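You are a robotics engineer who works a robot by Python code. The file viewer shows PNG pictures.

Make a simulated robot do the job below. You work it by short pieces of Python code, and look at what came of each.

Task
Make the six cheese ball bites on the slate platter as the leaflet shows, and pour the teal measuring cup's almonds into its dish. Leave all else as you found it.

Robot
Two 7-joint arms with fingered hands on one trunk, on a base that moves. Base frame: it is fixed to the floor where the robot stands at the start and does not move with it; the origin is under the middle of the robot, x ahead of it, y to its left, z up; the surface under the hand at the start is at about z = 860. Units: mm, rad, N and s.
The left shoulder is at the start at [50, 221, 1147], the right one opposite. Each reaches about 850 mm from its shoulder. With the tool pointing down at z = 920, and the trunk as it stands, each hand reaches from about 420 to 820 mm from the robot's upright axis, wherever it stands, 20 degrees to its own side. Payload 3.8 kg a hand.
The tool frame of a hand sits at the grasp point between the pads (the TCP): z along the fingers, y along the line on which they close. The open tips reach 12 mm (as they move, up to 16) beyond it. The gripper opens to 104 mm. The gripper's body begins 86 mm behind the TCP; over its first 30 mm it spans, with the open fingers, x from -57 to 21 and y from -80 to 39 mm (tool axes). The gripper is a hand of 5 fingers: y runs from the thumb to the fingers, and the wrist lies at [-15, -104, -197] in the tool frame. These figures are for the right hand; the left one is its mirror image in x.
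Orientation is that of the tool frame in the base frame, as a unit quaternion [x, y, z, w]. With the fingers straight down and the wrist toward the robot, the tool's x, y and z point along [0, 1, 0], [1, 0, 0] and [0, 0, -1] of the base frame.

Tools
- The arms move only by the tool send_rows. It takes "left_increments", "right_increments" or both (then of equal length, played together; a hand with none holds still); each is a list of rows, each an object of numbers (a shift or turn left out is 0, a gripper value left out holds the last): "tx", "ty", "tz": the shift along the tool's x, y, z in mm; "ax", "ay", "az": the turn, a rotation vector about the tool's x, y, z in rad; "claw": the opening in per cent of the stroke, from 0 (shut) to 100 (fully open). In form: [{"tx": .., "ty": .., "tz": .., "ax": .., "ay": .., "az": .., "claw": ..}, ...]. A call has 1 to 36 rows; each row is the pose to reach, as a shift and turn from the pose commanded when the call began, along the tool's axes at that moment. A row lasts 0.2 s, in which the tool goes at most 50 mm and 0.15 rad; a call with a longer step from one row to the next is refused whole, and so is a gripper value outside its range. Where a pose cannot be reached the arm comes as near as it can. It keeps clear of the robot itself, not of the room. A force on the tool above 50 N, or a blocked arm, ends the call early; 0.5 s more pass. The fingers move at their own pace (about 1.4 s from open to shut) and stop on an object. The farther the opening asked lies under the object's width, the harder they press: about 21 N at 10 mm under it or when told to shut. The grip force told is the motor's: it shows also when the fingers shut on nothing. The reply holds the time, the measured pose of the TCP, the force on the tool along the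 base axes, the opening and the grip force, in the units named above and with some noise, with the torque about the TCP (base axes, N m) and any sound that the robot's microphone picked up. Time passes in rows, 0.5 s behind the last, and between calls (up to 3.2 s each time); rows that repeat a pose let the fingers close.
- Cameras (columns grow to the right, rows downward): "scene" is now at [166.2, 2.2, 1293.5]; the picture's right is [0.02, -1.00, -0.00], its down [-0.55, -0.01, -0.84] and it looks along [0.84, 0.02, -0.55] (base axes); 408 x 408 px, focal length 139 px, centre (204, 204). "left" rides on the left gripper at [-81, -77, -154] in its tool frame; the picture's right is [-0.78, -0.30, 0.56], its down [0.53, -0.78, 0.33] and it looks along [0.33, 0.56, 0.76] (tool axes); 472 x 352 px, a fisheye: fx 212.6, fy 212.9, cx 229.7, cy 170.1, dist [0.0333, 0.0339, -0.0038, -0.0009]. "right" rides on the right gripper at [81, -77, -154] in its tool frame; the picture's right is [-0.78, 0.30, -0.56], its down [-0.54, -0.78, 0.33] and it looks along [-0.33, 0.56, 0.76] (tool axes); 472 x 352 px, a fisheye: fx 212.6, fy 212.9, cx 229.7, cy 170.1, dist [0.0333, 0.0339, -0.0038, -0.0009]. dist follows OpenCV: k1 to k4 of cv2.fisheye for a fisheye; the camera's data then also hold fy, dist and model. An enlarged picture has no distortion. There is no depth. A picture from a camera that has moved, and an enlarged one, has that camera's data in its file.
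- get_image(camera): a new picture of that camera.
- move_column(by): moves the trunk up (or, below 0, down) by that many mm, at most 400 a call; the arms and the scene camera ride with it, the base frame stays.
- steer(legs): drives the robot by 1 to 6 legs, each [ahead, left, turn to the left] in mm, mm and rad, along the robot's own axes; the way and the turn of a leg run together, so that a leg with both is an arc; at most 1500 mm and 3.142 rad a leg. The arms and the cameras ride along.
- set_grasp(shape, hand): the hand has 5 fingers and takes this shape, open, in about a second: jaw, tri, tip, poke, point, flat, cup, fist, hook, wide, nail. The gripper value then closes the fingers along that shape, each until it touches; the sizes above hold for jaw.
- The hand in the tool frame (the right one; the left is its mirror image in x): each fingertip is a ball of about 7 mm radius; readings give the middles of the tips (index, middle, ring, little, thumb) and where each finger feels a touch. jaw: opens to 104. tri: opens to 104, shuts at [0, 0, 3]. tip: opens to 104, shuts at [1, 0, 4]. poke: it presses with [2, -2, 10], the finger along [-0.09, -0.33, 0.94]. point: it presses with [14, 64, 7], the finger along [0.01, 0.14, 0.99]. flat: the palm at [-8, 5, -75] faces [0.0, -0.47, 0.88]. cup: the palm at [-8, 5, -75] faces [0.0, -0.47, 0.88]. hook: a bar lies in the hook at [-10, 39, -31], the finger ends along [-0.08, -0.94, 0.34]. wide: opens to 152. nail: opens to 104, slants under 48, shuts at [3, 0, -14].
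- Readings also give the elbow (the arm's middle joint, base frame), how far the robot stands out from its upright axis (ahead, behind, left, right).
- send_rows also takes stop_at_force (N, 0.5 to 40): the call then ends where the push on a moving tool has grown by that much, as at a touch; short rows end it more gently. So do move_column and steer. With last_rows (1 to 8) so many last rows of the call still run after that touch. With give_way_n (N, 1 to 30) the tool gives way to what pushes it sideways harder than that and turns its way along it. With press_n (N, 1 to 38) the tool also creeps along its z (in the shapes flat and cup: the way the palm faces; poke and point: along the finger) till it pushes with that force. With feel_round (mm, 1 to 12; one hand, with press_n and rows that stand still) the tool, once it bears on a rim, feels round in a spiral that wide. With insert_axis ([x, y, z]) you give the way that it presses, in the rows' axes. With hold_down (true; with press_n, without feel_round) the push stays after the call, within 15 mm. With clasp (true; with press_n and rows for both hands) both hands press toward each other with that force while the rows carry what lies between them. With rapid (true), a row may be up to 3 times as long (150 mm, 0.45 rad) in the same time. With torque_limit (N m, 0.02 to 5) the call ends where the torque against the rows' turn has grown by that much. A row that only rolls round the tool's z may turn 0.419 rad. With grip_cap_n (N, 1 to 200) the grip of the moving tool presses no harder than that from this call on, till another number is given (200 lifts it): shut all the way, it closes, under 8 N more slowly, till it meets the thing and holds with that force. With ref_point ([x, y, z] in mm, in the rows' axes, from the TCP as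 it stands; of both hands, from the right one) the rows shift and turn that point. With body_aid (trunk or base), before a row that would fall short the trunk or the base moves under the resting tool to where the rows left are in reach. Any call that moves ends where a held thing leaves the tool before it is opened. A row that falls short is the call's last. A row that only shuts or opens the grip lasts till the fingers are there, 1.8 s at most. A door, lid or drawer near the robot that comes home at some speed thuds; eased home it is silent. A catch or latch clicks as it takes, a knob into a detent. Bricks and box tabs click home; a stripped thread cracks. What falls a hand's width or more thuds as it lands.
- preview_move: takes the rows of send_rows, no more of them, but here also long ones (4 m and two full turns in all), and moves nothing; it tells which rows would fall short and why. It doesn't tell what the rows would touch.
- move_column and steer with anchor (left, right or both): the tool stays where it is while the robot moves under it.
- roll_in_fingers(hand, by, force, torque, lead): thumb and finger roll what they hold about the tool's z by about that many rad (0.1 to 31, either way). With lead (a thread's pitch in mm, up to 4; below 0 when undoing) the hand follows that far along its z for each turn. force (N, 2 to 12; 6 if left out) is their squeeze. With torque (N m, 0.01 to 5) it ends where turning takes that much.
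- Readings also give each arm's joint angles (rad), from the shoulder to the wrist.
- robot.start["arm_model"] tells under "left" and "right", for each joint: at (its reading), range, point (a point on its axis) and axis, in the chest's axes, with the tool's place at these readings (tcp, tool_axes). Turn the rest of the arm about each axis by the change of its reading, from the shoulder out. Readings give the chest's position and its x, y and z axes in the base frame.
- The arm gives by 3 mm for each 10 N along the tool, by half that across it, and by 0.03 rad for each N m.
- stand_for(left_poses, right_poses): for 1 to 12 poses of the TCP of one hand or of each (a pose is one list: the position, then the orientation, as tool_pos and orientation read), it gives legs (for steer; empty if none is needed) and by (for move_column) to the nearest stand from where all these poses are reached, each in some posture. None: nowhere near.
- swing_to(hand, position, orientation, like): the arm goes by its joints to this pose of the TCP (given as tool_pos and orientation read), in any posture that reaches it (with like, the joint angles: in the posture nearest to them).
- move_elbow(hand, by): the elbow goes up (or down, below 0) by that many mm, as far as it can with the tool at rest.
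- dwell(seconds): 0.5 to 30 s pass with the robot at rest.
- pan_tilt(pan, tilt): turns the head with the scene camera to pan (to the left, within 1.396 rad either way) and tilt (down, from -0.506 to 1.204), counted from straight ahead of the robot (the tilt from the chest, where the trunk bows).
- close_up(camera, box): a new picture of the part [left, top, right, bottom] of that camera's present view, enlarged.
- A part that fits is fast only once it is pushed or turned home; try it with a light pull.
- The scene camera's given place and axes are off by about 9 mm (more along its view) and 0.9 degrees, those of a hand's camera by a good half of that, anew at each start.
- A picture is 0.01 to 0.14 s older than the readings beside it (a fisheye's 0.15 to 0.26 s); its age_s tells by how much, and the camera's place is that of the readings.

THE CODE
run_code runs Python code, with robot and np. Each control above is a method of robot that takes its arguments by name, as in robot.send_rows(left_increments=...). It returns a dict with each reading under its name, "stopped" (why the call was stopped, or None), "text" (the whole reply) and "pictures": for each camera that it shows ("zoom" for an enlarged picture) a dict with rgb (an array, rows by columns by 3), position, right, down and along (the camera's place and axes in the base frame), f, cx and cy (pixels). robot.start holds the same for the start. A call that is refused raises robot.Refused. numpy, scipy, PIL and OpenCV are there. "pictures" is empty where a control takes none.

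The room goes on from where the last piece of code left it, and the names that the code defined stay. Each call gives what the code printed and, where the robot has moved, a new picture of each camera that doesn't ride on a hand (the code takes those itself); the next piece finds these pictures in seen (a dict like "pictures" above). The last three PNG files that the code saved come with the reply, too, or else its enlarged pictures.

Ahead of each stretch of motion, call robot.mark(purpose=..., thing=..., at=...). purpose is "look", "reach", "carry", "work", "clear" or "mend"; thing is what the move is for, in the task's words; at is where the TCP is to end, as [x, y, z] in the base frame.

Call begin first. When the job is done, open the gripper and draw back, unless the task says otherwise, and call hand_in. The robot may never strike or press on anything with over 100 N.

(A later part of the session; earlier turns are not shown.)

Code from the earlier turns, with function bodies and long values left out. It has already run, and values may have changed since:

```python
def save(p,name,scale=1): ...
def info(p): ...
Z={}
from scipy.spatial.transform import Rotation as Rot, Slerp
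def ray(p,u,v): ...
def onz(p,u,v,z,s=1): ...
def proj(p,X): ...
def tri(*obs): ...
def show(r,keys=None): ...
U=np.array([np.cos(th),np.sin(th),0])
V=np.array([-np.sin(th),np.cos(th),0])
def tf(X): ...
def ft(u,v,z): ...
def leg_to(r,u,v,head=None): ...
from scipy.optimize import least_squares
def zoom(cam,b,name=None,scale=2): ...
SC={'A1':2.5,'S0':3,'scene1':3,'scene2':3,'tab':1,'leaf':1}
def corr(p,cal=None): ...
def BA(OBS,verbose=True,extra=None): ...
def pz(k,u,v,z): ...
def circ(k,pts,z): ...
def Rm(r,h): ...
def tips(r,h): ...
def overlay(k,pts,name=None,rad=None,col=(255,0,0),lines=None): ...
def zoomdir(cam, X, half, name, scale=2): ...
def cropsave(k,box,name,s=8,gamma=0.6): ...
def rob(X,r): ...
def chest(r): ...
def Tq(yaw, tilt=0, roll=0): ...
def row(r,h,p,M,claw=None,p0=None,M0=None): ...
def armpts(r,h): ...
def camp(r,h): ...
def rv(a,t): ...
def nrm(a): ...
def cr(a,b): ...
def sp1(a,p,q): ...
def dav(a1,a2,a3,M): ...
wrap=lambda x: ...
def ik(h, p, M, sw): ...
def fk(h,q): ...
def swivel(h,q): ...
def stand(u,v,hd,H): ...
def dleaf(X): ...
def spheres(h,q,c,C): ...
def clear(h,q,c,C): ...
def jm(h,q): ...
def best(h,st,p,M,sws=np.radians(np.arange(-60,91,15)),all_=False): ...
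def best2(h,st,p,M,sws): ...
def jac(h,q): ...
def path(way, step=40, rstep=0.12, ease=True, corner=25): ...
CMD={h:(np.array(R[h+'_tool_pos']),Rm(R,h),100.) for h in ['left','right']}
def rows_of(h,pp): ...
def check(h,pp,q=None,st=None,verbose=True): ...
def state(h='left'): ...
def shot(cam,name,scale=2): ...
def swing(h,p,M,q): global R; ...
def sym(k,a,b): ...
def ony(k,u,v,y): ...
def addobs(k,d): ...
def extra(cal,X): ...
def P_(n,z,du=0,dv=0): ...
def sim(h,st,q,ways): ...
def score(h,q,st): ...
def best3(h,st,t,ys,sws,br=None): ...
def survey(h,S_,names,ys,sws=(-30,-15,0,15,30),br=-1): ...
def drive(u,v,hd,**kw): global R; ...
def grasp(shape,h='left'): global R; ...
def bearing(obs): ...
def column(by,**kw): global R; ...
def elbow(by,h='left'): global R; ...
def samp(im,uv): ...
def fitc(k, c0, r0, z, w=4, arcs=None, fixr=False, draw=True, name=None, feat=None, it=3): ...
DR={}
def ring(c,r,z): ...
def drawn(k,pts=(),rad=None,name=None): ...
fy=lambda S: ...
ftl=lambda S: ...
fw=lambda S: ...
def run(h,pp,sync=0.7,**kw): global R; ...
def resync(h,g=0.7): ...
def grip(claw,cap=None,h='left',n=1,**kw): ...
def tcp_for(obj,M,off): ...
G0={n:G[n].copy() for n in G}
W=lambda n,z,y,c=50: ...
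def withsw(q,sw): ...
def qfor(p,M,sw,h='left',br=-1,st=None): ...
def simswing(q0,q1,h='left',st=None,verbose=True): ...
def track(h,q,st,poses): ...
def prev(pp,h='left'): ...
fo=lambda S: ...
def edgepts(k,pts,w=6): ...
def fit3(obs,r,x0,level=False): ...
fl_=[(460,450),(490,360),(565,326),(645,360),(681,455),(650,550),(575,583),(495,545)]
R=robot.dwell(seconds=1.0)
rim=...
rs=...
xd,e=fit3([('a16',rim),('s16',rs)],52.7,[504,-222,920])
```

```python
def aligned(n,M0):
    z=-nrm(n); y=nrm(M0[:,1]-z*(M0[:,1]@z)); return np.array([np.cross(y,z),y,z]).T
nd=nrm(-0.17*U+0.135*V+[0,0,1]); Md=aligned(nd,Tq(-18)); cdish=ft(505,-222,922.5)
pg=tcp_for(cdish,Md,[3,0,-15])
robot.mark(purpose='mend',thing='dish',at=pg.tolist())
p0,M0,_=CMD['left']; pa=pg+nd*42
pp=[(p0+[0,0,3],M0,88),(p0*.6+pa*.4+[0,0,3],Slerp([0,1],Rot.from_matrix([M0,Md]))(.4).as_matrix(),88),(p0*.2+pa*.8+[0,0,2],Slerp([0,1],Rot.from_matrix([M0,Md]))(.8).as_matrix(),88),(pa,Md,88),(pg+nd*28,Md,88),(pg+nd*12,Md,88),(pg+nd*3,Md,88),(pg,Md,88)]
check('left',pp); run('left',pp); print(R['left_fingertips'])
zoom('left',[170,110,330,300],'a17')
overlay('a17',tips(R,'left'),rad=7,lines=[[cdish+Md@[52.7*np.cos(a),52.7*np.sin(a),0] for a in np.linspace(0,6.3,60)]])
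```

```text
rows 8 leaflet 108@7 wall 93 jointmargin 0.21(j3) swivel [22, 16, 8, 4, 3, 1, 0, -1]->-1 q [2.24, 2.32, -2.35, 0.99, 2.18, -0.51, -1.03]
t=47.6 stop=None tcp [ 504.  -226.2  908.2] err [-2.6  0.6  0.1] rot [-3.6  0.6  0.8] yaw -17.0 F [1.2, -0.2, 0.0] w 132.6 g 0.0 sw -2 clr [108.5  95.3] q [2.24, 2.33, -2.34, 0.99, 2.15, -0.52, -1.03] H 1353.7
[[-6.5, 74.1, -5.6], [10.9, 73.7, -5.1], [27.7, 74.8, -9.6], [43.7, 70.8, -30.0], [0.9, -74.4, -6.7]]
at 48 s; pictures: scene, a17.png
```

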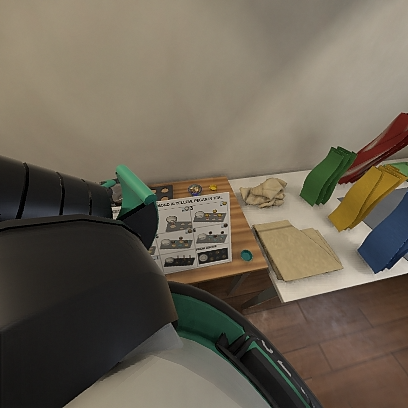

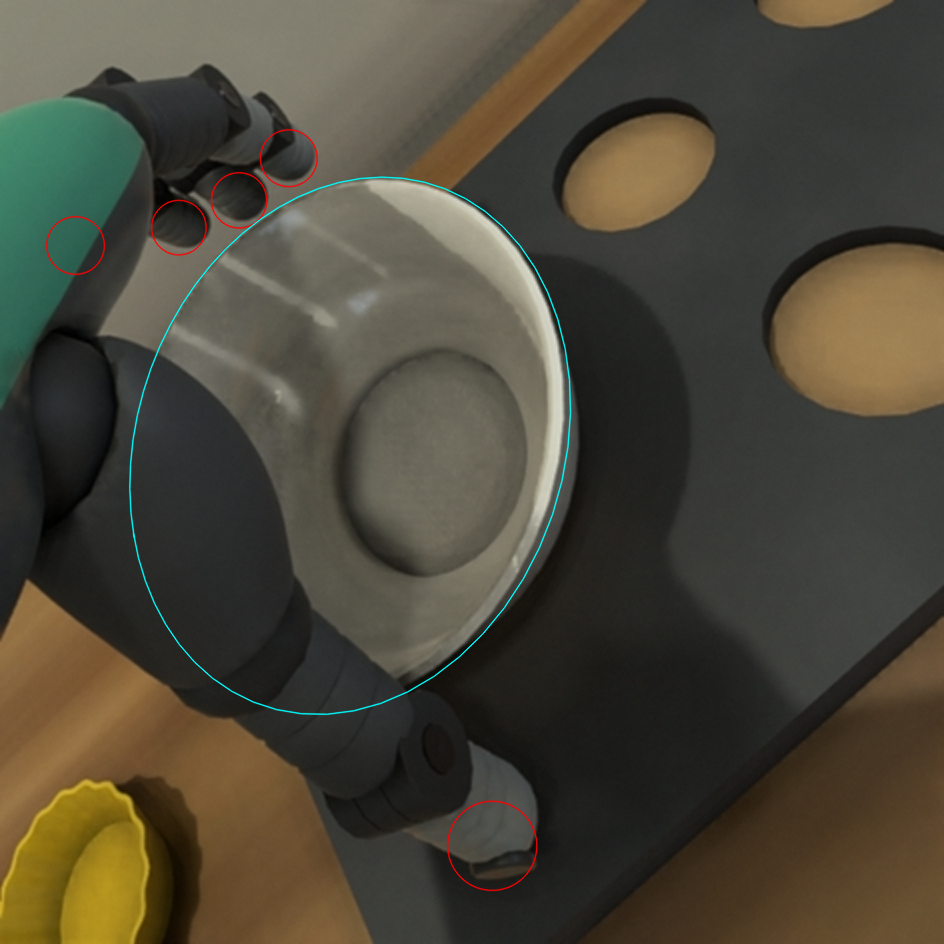

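```python
run('left',[(pg,Md,78),(pg,Md,68),(pg,Md,55),(pg,Md,50),(pg,Md,50)],grip_cap_n=14); print(R['left_fingertips'])
zoom('left',[170,110,330,300],'a18')
overlay('a18',tips(R,'left'),rad=7,lines=[[cdish+Md@[52.7*np.cos(a),52.7*np.sin(a),0] for a in np.linspace(0,6.3,60)]])
```

```text
t=49.1 stop=None tcp [ 506.3 -227.5  910.7] err [-0.3 -0.6  2.6] rot [-3.6  0.6  0.8] yaw -17.0 F [-0.1, 0.4, 4.3] w 106.8 g 5.0 sw -2 clr [108.8  92.5] q [2.24, 2.32, -2.34, 0.98, 2.15, -0.52, -1.02] H 1355.1
    left_touch : [[-6.4, 49.1, -16.5], None, None, None, [-0.2, -53.5, -15.3]]
[[-5.7, 63.0, 0.6], [10.9, 62.0, 2.1], [28.4, 56.9, 1.4], [43.3, 56.4, -18.5], [-0.2, -65.2, 0.3]]
at 49 s; pictures: scene, a18.png
```

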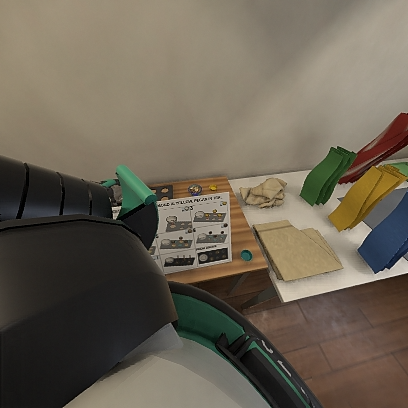

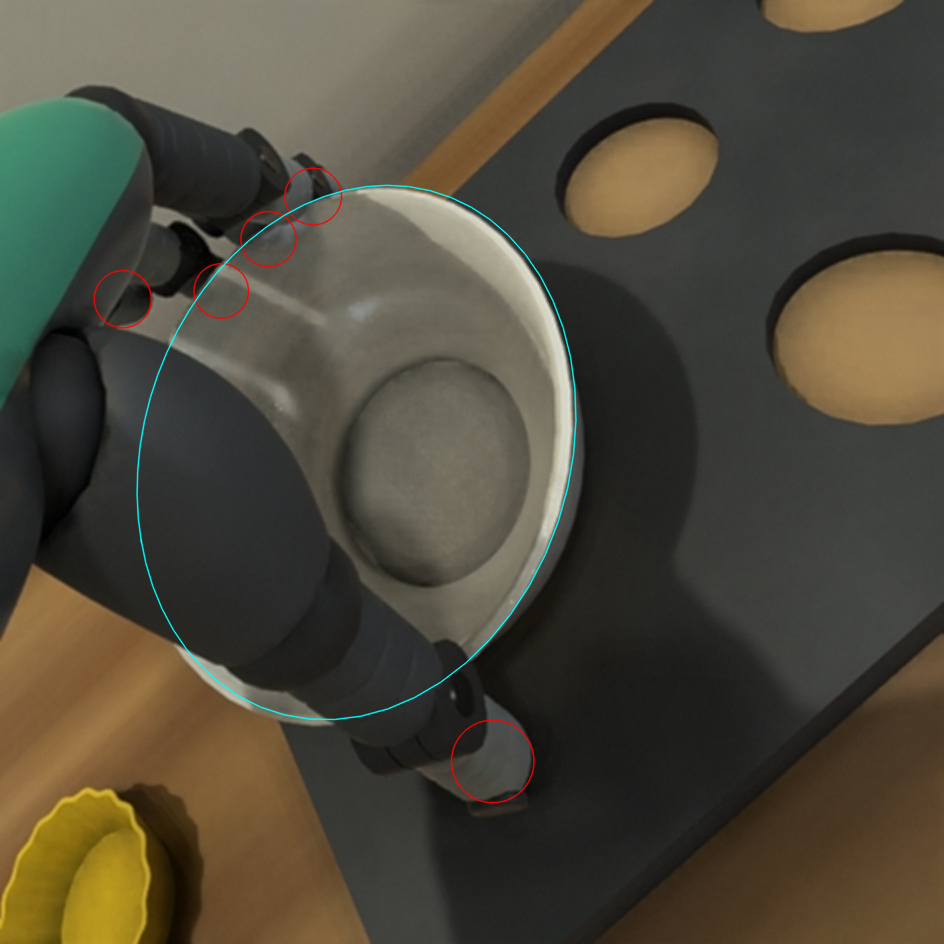

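```python
pm,Mm=np.array(R['left_tool_pos']),Rm(R,'left'); od=Mm.T@(cdish-pm); print(od); od=np.array([(od[0]+3)/2,-1.6,-14.])
Mv=Tq(-17); sl=Slerp([0,1],Rot.from_matrix([Md,Mv])); cb=ft(504.3,-222.6,922.5)
pp=[]
for t,dz in [(0,3.5),(.25,5),(.5,5),(.75,4.5),(1,3.5),(1,1),(1,-1.5),(1,-3)]:
    Mt=sl(t).as_matrix(); pp.append((tcp_for(cdish+(cb-cdish)*t+[0,0,dz],Mt,od),Mt,50))
check('left',pp); run('left',pp); print(R['left_fingertips'])
zoom('left',[170,110,330,300],'a19'); DR['a19']=[ring(G0['big'],52.7,920),ring(G0['big'],26.5,877)]; drawn('a19'); zoomdir('scene',P_('big',900),25,'s19')
```

```text
[  3.8  -0.5 -12.5]
rows 8 leaflet 109@0 wall 87 jointmargin 0.08(j3) swivel [-1, 4, 9, 13, 18, 18, 17, 17]->17 q [2.06, 2.12, -2.48, 1.0, 2.09, -0.46, -0.7]
t=51.2 stop=None tcp [ 507.1 -228.2  912.8] err [ 2.3 -1.9  7.3] rot [ -1.  -12.8  -3.3] yaw -17.2 F [1.8, -1.2, 10.6] w 98.7 g 7.6 sw 16 clr [121.1  85.1] q [2.05, 2.13, -2.45, 1.01, 2.08, -0.46, -0.7] H 1353.8
    left_touch : [[-6.1, 48.4, -14.3], None, None, None, [0.1, -52.9, -14.8]]
[[-7.3, 61.9, 1.2], [10.9, 62.0, 2.1], [28.0, 56.1, 0.1], [43.3, 56.4, -18.5], [0.2, -61.1, 1.4]]
at 51 s; pictures: scene, a19.png, s19.png
```

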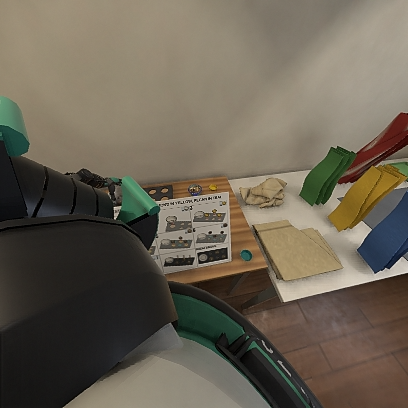

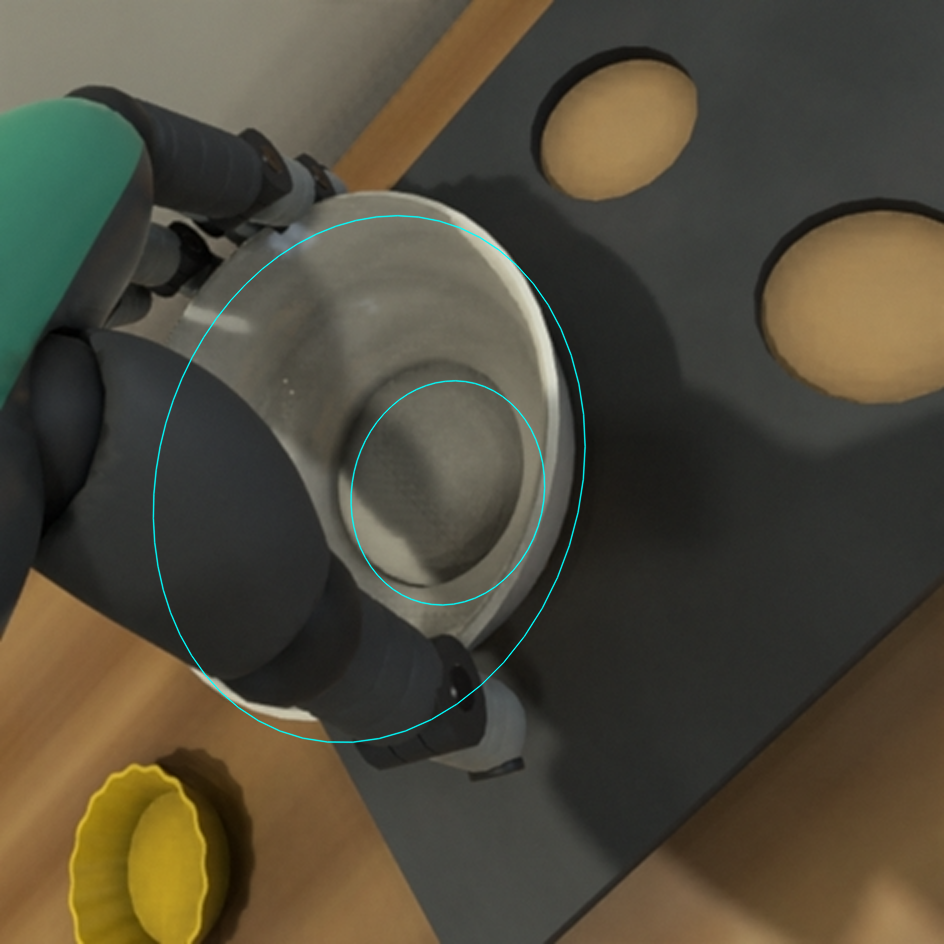

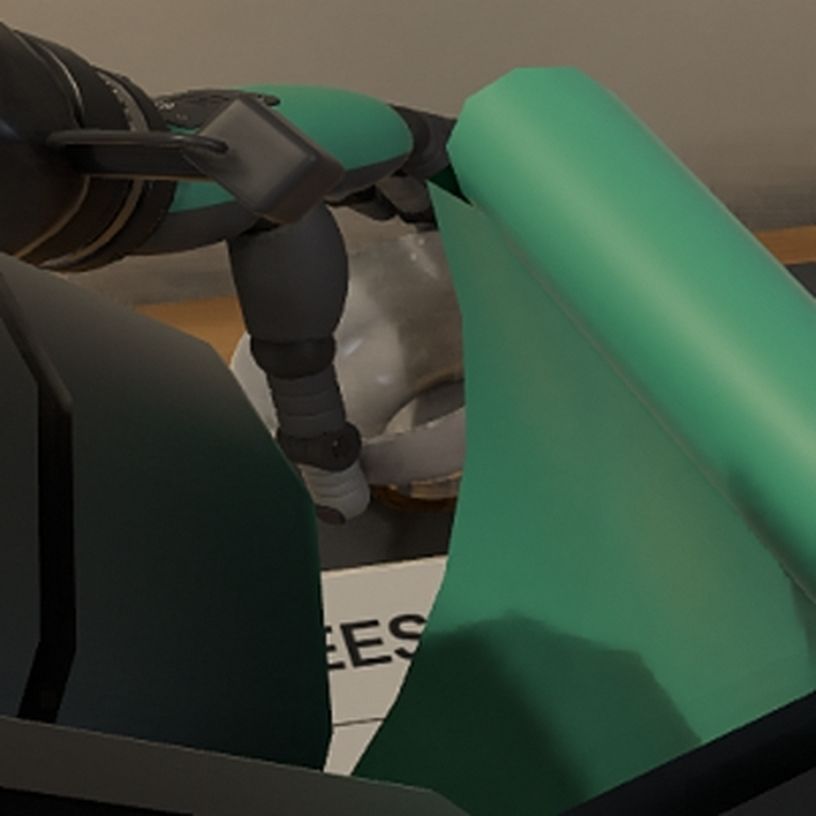

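```python
np.set_printoptions(precision=2)
rim=[(340,194),(390,191),(450,209),(510,262),(548,333),(560,410),(548,510),(512,590),(470,645),(310,720),(250,709),(192,669),(190,305),(240,245)]
print(fit3([('a19',rim)],52.7,[504,-222,920]))
fl_=[(337,480),(360,410),(440,363),(505,395),(524,460),(495,550),(420,586),(360,555)]
print(fit3([('a19',fl_)],26.5,[504,-222,875]))
print('foot front edge',[pz('s19',u,v,872) for u,v in [(420,497),(380,487),(455,495)]],'recess front edge',[pz('s19',u,v,872.4) for u,v in [(420,506),(380,497),(455,503)]])
np.set_printoptions(precision=1); print(R['left_torque'])
```

```text
(array([ 508.11, -223.36,  926.18,   -0.01,    0.01]), array([ 0.1,  0.1, -0.1, -0.4,  0.1,  0.1,  0.3, -0. , -0.2, -0.2,  0.1,  0.2, -0.4,  0.3]))
(array([ 508.35, -223.51,  881.76,    0.03,    0.02]), array([ 0.1, -0. , -0.1,  0.3, -0.3,  0.2, -0. , -0.1]))
foot front edge [array([ 481.78, -214.07,  872.  ]), array([ 489.11, -199.11,  872.  ]), array([ 480.71, -225.96,  872.  ])] recess front edge [array([ 476.94, -215.31,  872.4 ]), array([ 483.73, -200.52,  872.4 ]), array([ 476.36, -227.04,  872.4 ])]
[-0.01, -0.34, -0.05]
at 51 s; pictures: none, as the robot has not moved
```

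```python
p0,Mv,_=CMD['left']; sh=-2.2*U-0.9*V
pp=[(p0+[0,0,5],Mv,50),(p0+[0,0,8]+sh*.5,Mv,50),(p0+[0,0,8]+sh,Mv,50),(p0+[0,0,5.5]+sh,Mv,50),(p0+[0,0,3]+sh,Mv,50),(p0+[0,0,1]+sh,Mv,50)]
run('left',pp,sync=0); print(R['left_fingertips'],R['left_torque'])
zoom('left',[170,110,330,300],'a20'); DR['a20']=[ring(G0['big'],52.7,921.3),ring(G0['big'],26.5,877)]; drawn('a20'); zoomdir('scene',P_('big',900),25,'s20')
```

```text
t=52.9 stop=None tcp [ 502.  -229.5  911.7] err [-0.6 -2.3  5.2] rot [-4.1 -4.4 -3.3] yaw -17.2 F [-1.9, -2.7, 9.5] w 97.7 g 5.0 sw 19 clr [126.3  89.2] q [1.99, 2.11, -2.45, 1.04, 2.12, -0.44, -0.69] H 1353.3
    left_touch : [[-6.2, 47.2, -6.3], None, None, None, [0.1, -52.3, -14.8]]
[[-6.9, 57.7, 2.9], [10.9, 62.0, 2.1], [28.0, 56.1, 0.1], [43.3, 56.4, -18.5], [0.2, -61.1, 1.4]] [0.0, -0.01, -0.01]
at 53 s; pictures: scene, a20.png, s20.png
```

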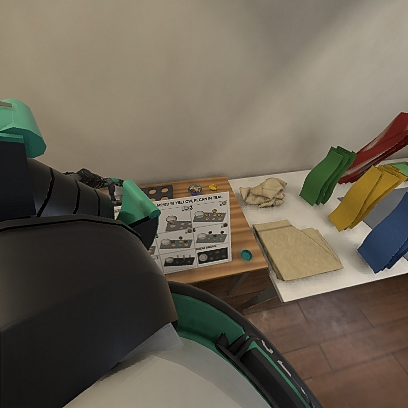

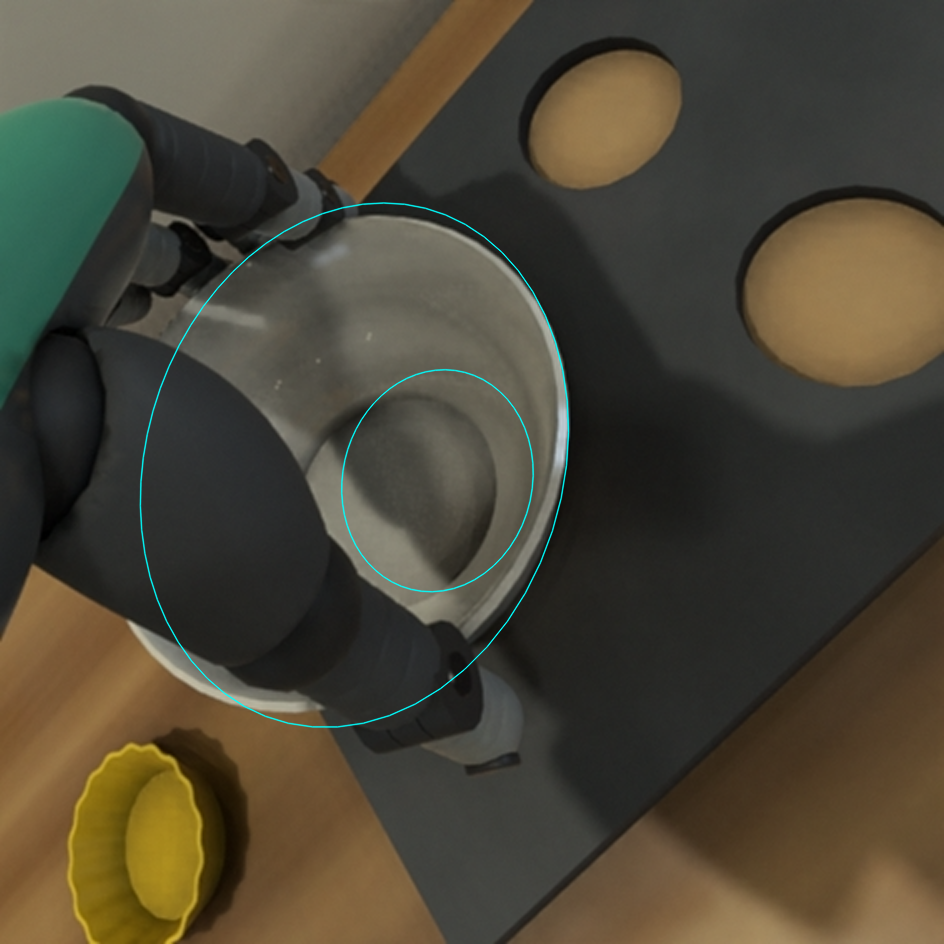

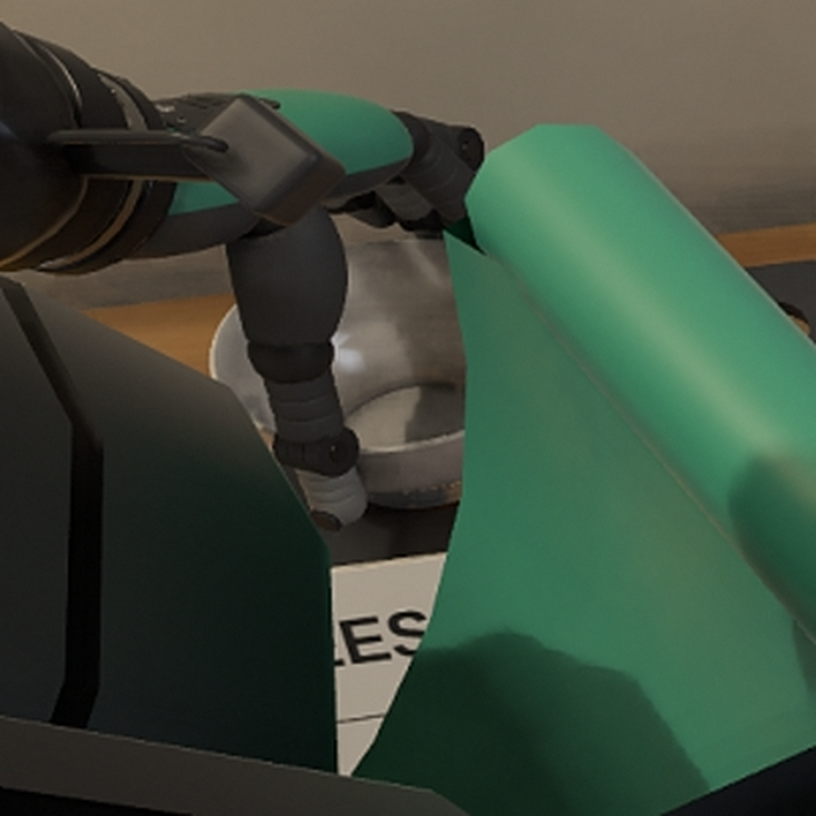

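```python
np.set_printoptions(precision=2)
rim=[(370,214),(430,220),(490,250),(540,310),(568,400),(560,490),(525,580),(475,635),(315,711),(250,709),(180,680),(130,625),(185,312),(250,252)]
print(fit3([('a20',rim)],52.7,[504,-222,920]))
fl_=[(307,470),(335,425),(405,394),(470,420),(496,485),(485,540),(452,582)]
print(fit3([('a20',fl_)],26.5,[504,-222,875]))
np.set_printoptions(precision=1)
```

```text
(array([ 506.61, -222.29,  922.56,    0.01,   -0.2 ]), array([ 0.2,  0.2, -0.1, -0.5, -0.1,  0.1,  0.8, -0. , -0.6, -0.3,  0.2,  0.5, -0.8,  0.5]))
(array([ 510.1 , -211.07,  873.93,   -0.03,   -0.19]), array([-0. ,  0.1, -0.1,  0.1, -0.1,  0. ,  0. ]))
at 53 s; pictures: none, as the robot has not moved
```

```python
pm,Mm=np.array(R['left_tool_pos']),Rm(R,'left'); cdish=ft(506.6,-222.3,922.6); od=Mm.T@(cdish-pm); nd=nrm(0.0*U-0.2*V+[0,0,1]); print(od)
ax=np.cross(nd,[0,0,1.]); ax=nrm(ax)*np.arcsin(np.linalg.norm(ax)); cb=ft(504.3,-222.6,922.6)
pp=[(CMD['left'][0]+[0,0,5],Mv,50)]
for t,dz in [(0,2.5),(.25,4.5),(.5,5),(.75,5),(1,4.5),(1,4.5)]:
    Mt=Rot.from_rotvec(ax*t).as_matrix()@Mv; pp.append((tcp_for(cdish+(cb-cdish)*t+[0,0,dz],Mt,od),Mt,50))
check('left',pp); prev(pp); run('left',pp); print(R['left_fingertips'],R['left_torque'])
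zoom('left',[170,110,330,300],'a21'); DR['a21']=[ring(G0['big'],52.7,927),ring(G0['big'],26.5,882.5)]; drawn('a21')
```

```text
[  8.2   2.3 -10.9]
rows 7 leaflet 116@5 wall 89 jointmargin 0.11(j3) swivel [20, 20, 16, 13, 9, 6, 6]->6 q [2.19, 2.19, -2.4, 0.89, 2.23, -0.66, -0.89]
   preview: ['every row is in reach']
t=55.1 stop=None tcp [ 501.3 -232.9  919.1] err [ 1.6 -1.1  1.3] rot [-0.2 -3.4  3. ] yaw -16.5 F [0.6, -2.7, 1.3] w 96.3 g 14.2 sw 6 clr [115.8  91.6] q [2.19, 2.2, -2.4, 0.89, 2.22, -0.66, -0.88] H 1353.3
    left_touch : [[-5.5, 49.1, 4.7], [10.2, 53.0, 1.0], [27.0, 50.9, -6.9], None, [-0.3, -48.1, -13.0]]
[[-6.9, 52.5, 4.1], [11.0, 55.9, 4.4], [27.1, 53.4, 0.4], [43.0, 50.4, -15.8], [-0.7, -58.0, 1.6]] [0.0, -0.03, -0.06]
at 55 s; pictures: scene, a21.png
```

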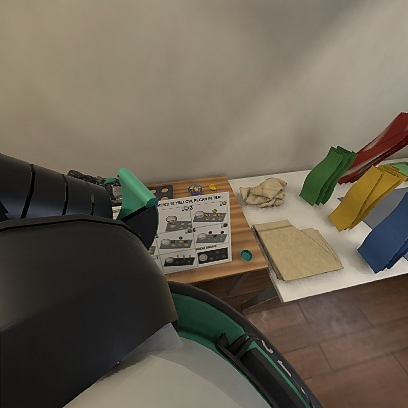

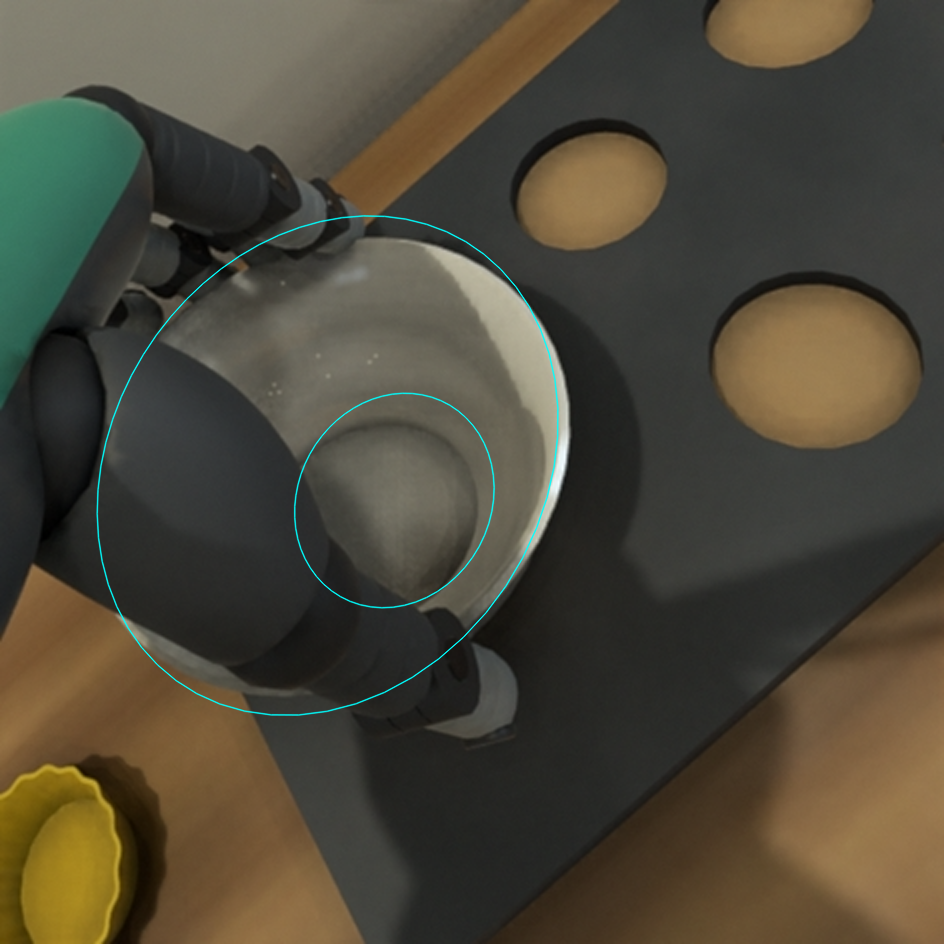

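```python
np.set_printoptions(precision=2)
rim=[(380,238),(440,247),(500,277),(548,335),(571,420),(560,500),(520,570),(470,627),(290,697),(230,690),(160,660),(118,615),(165,330),(240,272)]
print(fit3([('a21',rim)],52.7,[504,-222,920]))
fl_=[(305,462),(340,432),(390,421),(450,447),(478,510),(468,555),(440,592)]
print(fit3([('a21',fl_)],26.5,[504,-222,875]))
np.set_printoptions(precision=1)
zoomdir('scene',P_('big',900),25,'s21')
```

```text
(array([ 505.45, -224.21,  923.96,    0.04,   -0.2 ]), array([-0.1,  0.1,  0.1, -0.2,  0. ,  0.3, -0.3,  0.1, -0. , -0.1,  0.2, -0. , -0.1,  0.2]))
(array([ 514.08, -213.94,  860.07,   -0.13,   -0.21]), array([-0. ,  0. , -0. , -0. ,  0.1, -0.1,  0. ]))
at 55 s; pictures: s21.png
```

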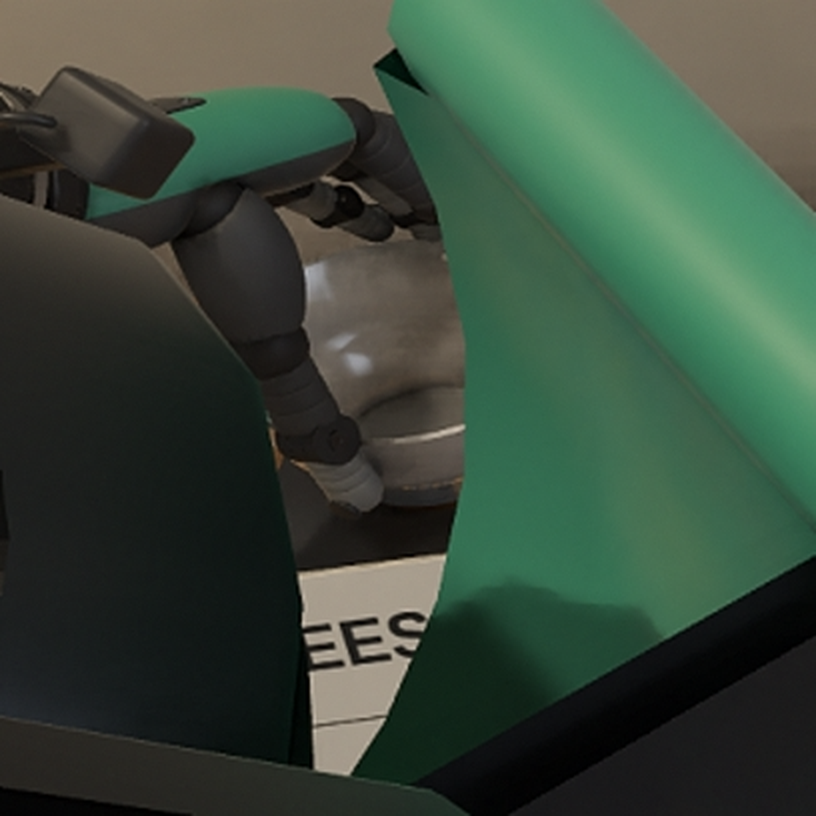

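```python
p0,M0,_=CMD['left']; nd=nrm(0.02*U-0.2*V+[0,0,1]); Md=aligned(nd,Tq(-17)); cdish=ft(505.8,-223.5,922.8); pg=tcp_for(cdish,Md,[0,0,-4]); sl=Slerp([0,1],Rot.from_matrix([M0,Md]))
robot.mark(purpose='mend',thing='dish',at=pg.tolist())
pp=[(p0,M0,86)]+[(p0+(pg-p0)*t,sl(t).as_matrix(),86) for t in (.2,.5,.8,.95,1)]
check('left',pp); prev(pp); run('left',pp); print(R['left_fingertips'])
zoom('left',[170,110,330,300],'a22')
overlay('a22',tips(R,'left'),rad=7,lines=[[cdish+Md@[52.7*np.cos(a),52.7*np.sin(a),0] for a in np.linspace(0,6.3,60)]])
```

```text
rows 6 leaflet 116@0 wall 85 jointmargin 0.14(j3) swivel [6, 11, 20, 32, 39, 42]->42 q [1.54, 1.92, -2.37, 1.16, 1.93, -0.23, -0.25]
   preview: ['every row is in reach']
t=58.2 stop=None tcp [ 505.8 -223.1  919.8] err [ 0.1 -0.4  0.9] rot [1.  2.2 5.8] yaw -15.9 F [0.4, -1.1, 0.1] w 131.1 g 0.0 sw 42 clr [138.4  85.5] q [1.53, 1.92, -2.37, 1.17, 1.9, -0.23, -0.22] H 1353.4
[[-5.7, 71.7, -4.9], [11.5, 72.8, -3.8], [27.0, 72.6, -7.7], [42.9, 67.4, -25.9], [-0.7, -73.0, -6.8]]
at 58 s; pictures: scene, a22.png
```

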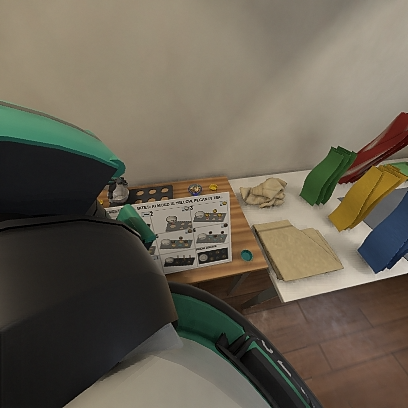

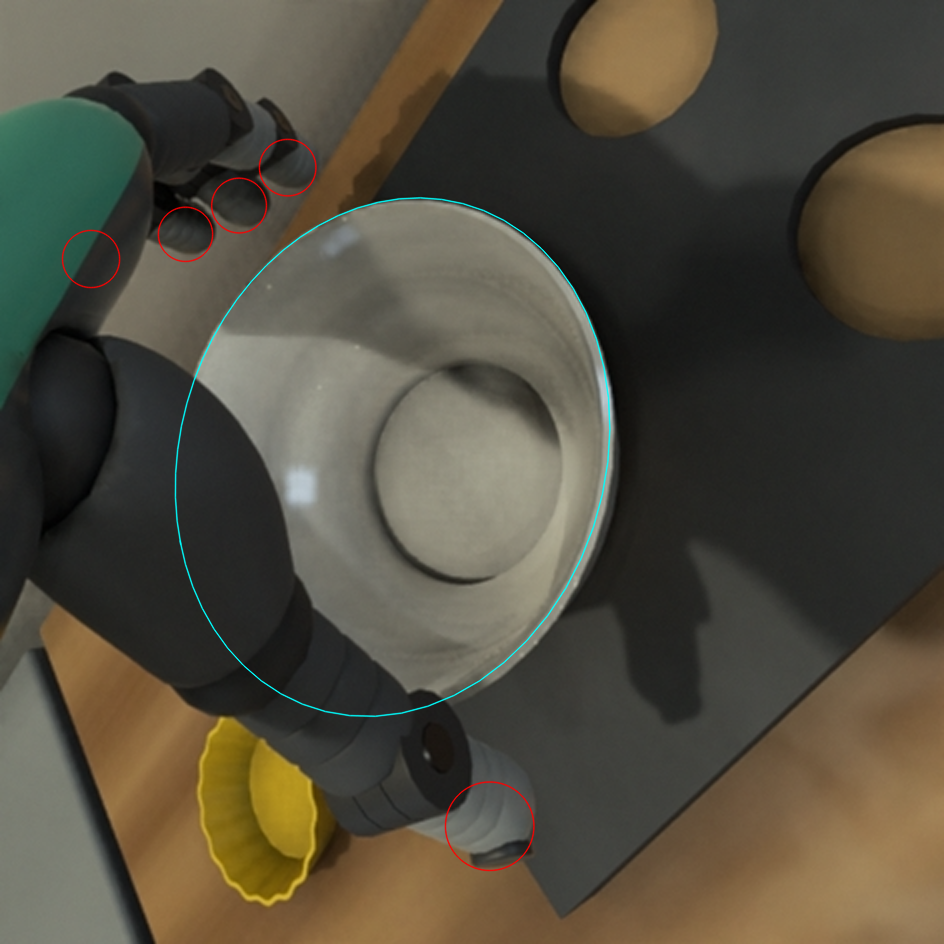

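```python
pg=pg-nd*1.5
run('left',[(pg,Md,76),(pg,Md,66),(pg,Md,55),(pg,Md,50),(pg,Md,50),(pg,Md,50)],grip_cap_n=14); print(R['left_fingertips'])
zoom('left',[170,110,330,300],'a23')
overlay('a23',tips(R,'left'),rad=7,lines=[[cdish+Md@[52.7*np.cos(a),52.7*np.sin(a),0] for a in np.linspace(0,6.3,60)]])
```

```text
t=60.5 stop=None tcp [ 505.  -222.   917.3] err [-0.7  0.4 -0.1] rot [2.3 3.7 5.9] yaw -15.9 F [-2.3, -2.2, 3.5] w 90.5 g 13.8 sw 42 clr [136.6  86.7] q [1.54, 1.92, -2.38, 1.17, 1.91, -0.23, -0.22] H 1353.7
    left_touch : [[-6.9, 49.7, -8.6], [10.0, 45.4, 2.8], None, None, [0.0, -54.1, -3.5]]
[[-6.0, 55.7, 2.7], [10.9, 51.4, 3.9], [26.7, 50.6, -0.1], [42.7, 49.8, -14.6], [-1.0, -60.9, 1.0]]
at 60 s; pictures: scene, a23.png
```

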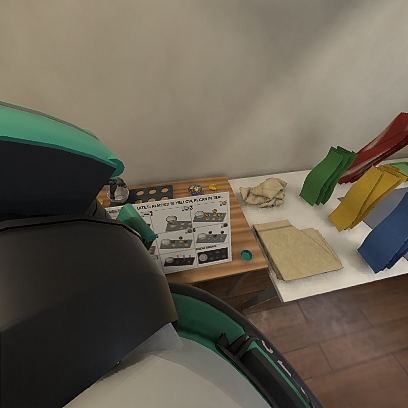

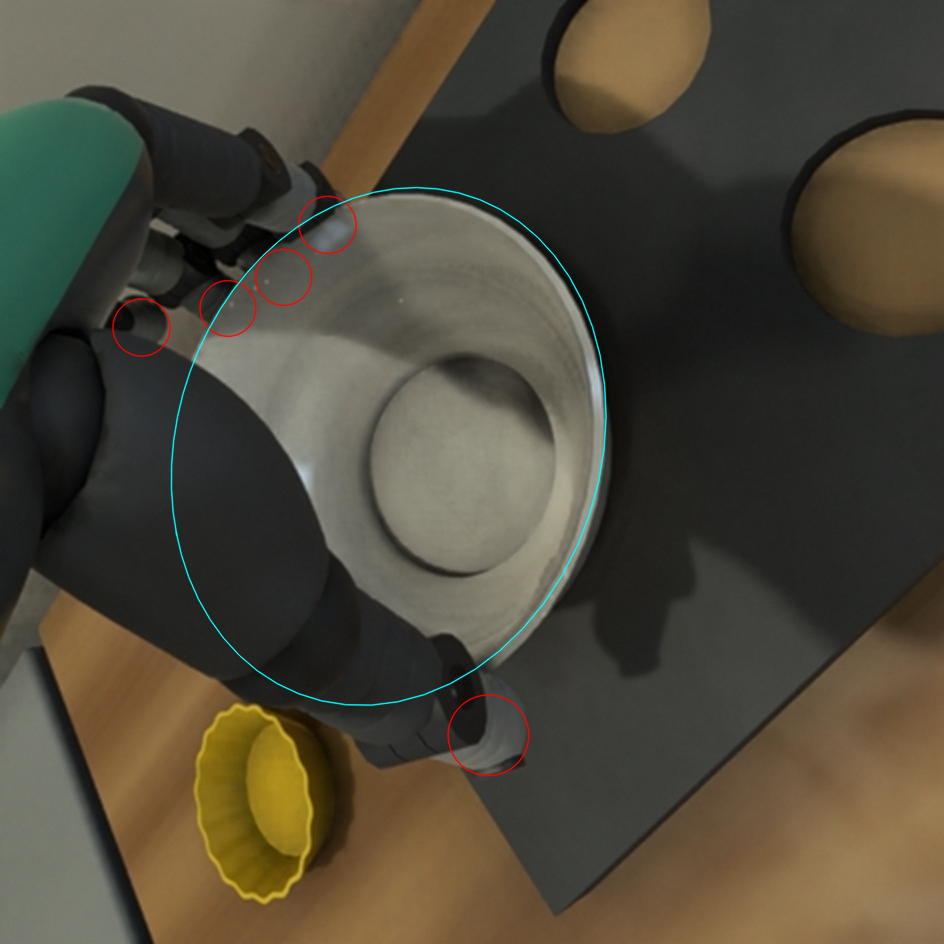

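```python
np.set_printoptions(precision=2)
rim=[(360,196),(420,194),(490,213),(555,270),(595,350),(607,430),(595,520),(555,600),(495,665),(200,350),(240,282),(290,232)]
x,e=fit3([('a23',rim)],52.7,[504,-222,920]); print(x,e); np.set_printoptions(precision=1)
pm,Mm=np.array(R['left_tool_pos']),Rm(R,'left'); cdish=ft(*x[:3]); od=Mm.T@(cdish-pm); nd=nrm(x[3]*U+x[4]*V+[0,0,1]); print(od)
ax=np.cross(nd,[0,0,1.]); ax=nrm(ax)*np.arcsin(np.linalg.norm(ax)); cb=ft(504.3,-222.6,x[2])
pp=[]
for t,dz in [(0,4),(0,9),(.25,11),(.55,11),(.85,9.5),(1,7.5),(1,7)]:
    Mt=Rot.from_rotvec(ax*t).as_matrix()@Md; pp.append((tcp_for(cdish+(cb-cdish)*t+[0,0,dz],Mt,od),Mt,50))
check('left',pp); prev(pp); run('left',pp); print(R['left_fingertips'],R['left_torque'])
zoom('left',[170,110,330,300],'a24'); DR['a24']=[ring(G0['big'],52.7,930),ring(G0['big'],26.5,885.5)]; drawn('a24')
```

```text
[ 506.62 -221.04  918.81   -0.05   -0.15] [ 0.5 -0.3  0.  -0.1 -0.   0.1  0.2 -0.2  0.   0.2 -0.3 -0.1]
[ 1.7  1.2 -1.3]
rows 7 leaflet 138@0 wall 86 jointmargin 0.15(j3) swivel [41, 40, 36, 31, 27, 25, 25]->25 q [1.88, 2.04, -2.42, 1.03, 2.09, -0.49, -0.58]
   preview: ['every row is in reach']
t=62.3 stop=None tcp [ 502.6 -224.1  922.4] err [-0.  -0.3 -2.1] rot [ 0.7 -1.9  3.4] yaw -16.7 F [-0.1, -0.5, -1.4] w 92.8 g 13.6 sw 25 clr [139.6  87.2] q [1.86, 2.04, -2.41, 1.05, 2.09, -0.48, -0.56] H 1353.4
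    left_touch : [[-5.9, 49.1, -6.2], [11.2, 46.4, 3.3], None, None, [-0.2, -54.1, -3.3]]
[[-6.0, 57.7, 3.1], [12.3, 51.6, 4.9], [26.7, 50.6, -0.1], [42.7, 49.8, -14.6], [-0.2, -59.7, 0.9]] [0.02, -0.01, 0.0]
at 62 s; pictures: scene, a24.png
```

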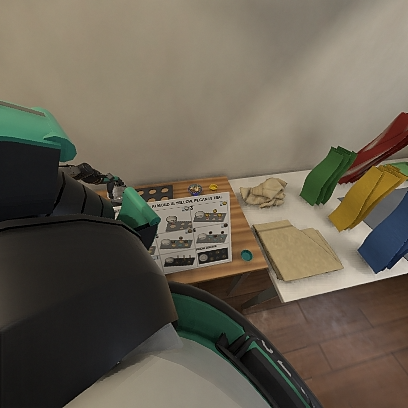

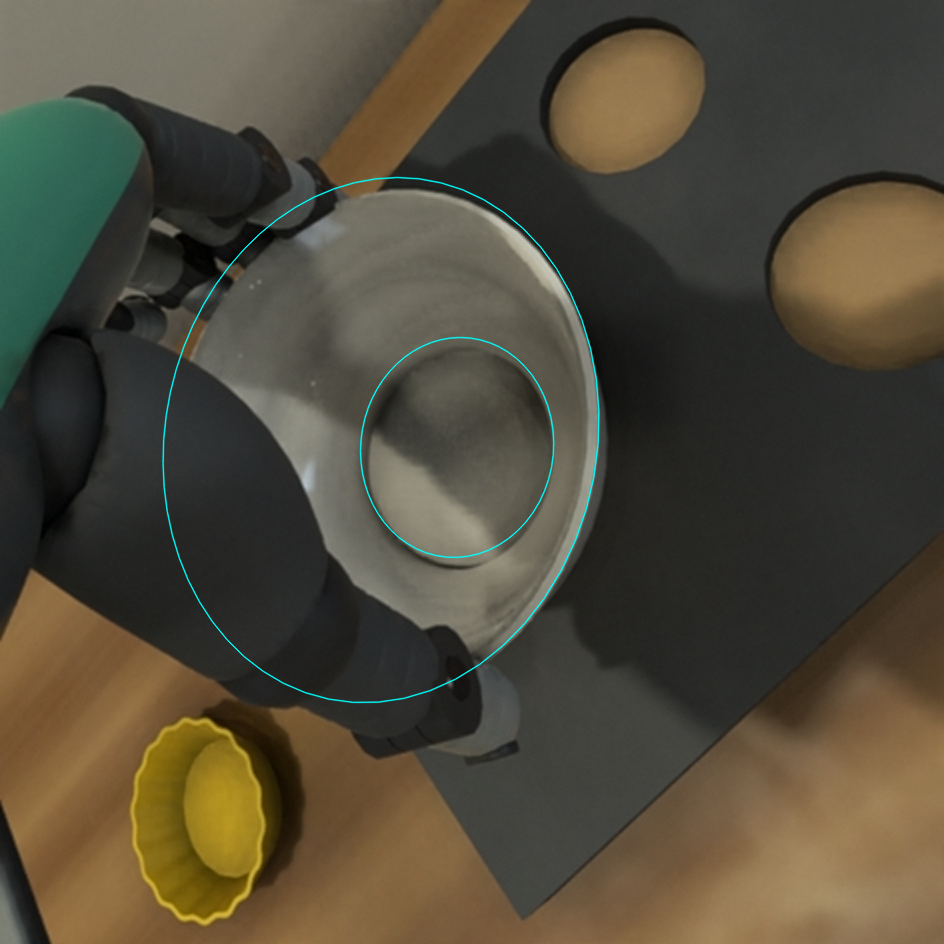

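```python
def fitdish(k,rim,flo,x0=(504,-222,925),h=44.5):
    def f(x):
        n=nrm(x[3]*U+x[4]*V+[0,0,1]); out=[]
        for pts,r,c in ((rim,52.7,ft(*x[:3])),(flo,26.5,ft(*x[:3])-n*h)):
            for u,v in pts:
                o,d=ray(corr(Z[k]),u/2,v/2); X=o+d*((c-o)@n)/(d@n); out.append(np.linalg.norm(X-c)-r)
        return np.array(out)
    s=least_squares(f,[*x0,0,0]); x=s.x; n=nrm(x[3]*U+x[4]*V+[0,0,1]); print('rim',x[:3],'lean',np.round(x[3:],3),'foot',tf(ft(*x[:3])-n*53.7),'rms',s.fun.std().round(2)); return x
fitdish('a19',[(340,194),(390,191),(450,209),(510,262),(548,333),(560,410),(548,510),(512,590),(470,645),(310,720),(250,709),(192,669),(190,305),(240,245)],[(337,480),(360,410),(440,363),(505,395),(524,460),(495,550),(420,586),(360,555)])
x=fitdish('a24',[(350,195),(410,189),(480,205),(545,255),(585,330),(600,420),(590,505),(555,590),(490,660),(195,348),(235,280),(285,230)],[(364,460),(385,392),(465,346),(530,378),(553,450),(528,528),(455,569),(390,535)])
zoomdir('scene',P_('big',900),25,'s24')
```

```text
rim [ 508.2 -223.4  926.2] lean [-0.  0.] foot [ 508.4 -223.7  872.5] rms 0.33
rim [ 504.5 -221.5  926.6] lean [ 0. -0.] foot [ 503.4 -220.4  872.9] rms 0.33
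at 62 s; pictures: s24.png
```

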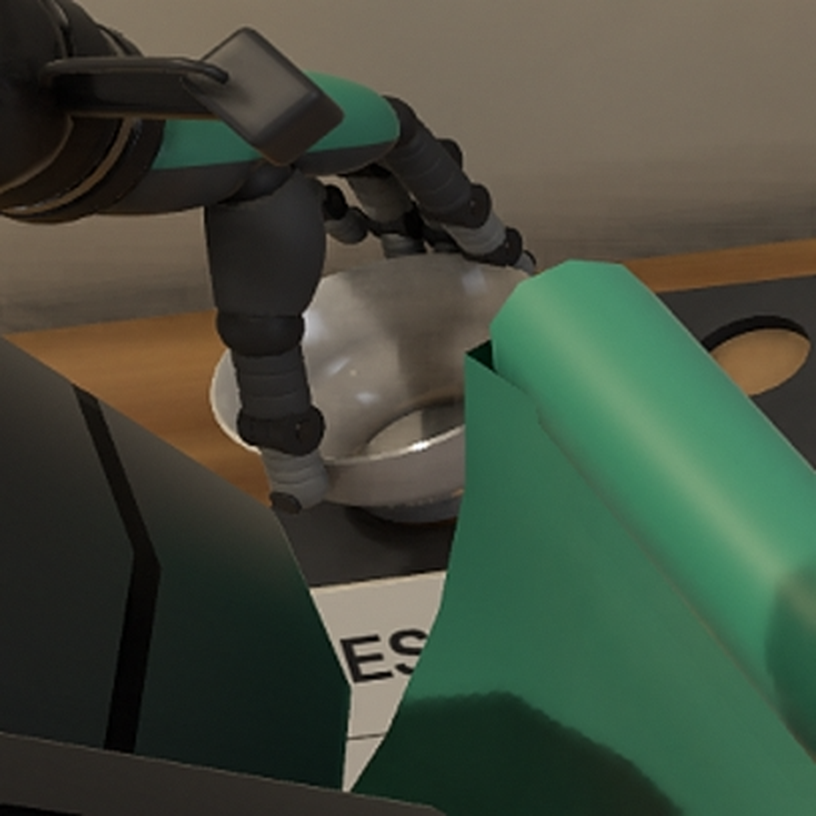

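```python
def fitrec(k,n,w=4):
    q=corr(Z[k]); d=tf(q['position'])[:2]-G0[n][:2]; a0=np.degrees(np.arctan2(d[1],d[0])); return fitc(k,G0[n],22,872.4,w=w,feat=fo,arcs=[(a0-75,a0+75)],fixr=True)
REC={'f1':(467.6,-318.3),'f2':(467.9,-392.3),'f3':(468.2,-466.3),'b1':(543.7,-317.7),'b2':(544,-391.8),'b3':(544.3,-465.9),'big':(504.6,-222.8)}
d=np.mean([fitrec('a24',n)-REC[n] for n in ['f1','b1']],0); tgt=np.array(REC['big'])+d; sh2=tgt-[503.4,-220.4]; print(d,tgt,sh2)
p0,M0,_=CMD['left']; sh=sh2[0]*U+sh2[1]*V
pp=[(p0+sh*.7+[0,0,1],M0,50),(p0+sh+[0,0,.5],M0,50),(p0+sh+[0,0,-1.5],M0,50),(p0+sh+[0,0,-3.5],M0,50),(p0+sh+[0,0,-5.5],M0,50),(p0+sh+[0,0,-6.5],M0,50)]
run('left',pp,sync=0); print(R['left_fingertips'],R['left_torque'])
zoom('left',[170,110,330,300],'a25'); DR['a25']=[ring(tgt,52.7,921.2),ring(tgt,26.5,876.7)]; drawn('a25')
```

```text
a24: centre [ 465.7 -315. ] dia 44.0 z 872.4 inliers 28/50
a24: centre [ 541.6 -314.5] dia 44.0 z 872.4 inliers 44/50
[-2.   3.3] [ 502.6 -219.5] [-0.8  0.9]
t=63.6 stop=None tcp [ 501.6 -223.2  919.7] err [-0.1 -0.   3.2] rot [ 0.3 -1.   1.7] yaw -16.7 F [0.9, 0.6, 4.9] w 92.8 g 14.0 sw 25 clr [137.6  87. ] q [1.89, 2.04, -2.43, 1.03, 2.09, -0.48, -0.58] H 1353.8
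    left_touch : [[-5.0, 49.3, -6.9], [9.8, 44.8, 3.1], None, None, [0.6, -55.2, -3.5]]
[[-6.0, 57.7, 3.1], [11.1, 51.0, 4.6], [26.7, 50.6, -0.1], [42.7, 49.8, -14.6], [0.5, -61.6, 0.7]] [-0.03, 0.12, -0.03]
at 64 s; pictures: scene, a25.png
```

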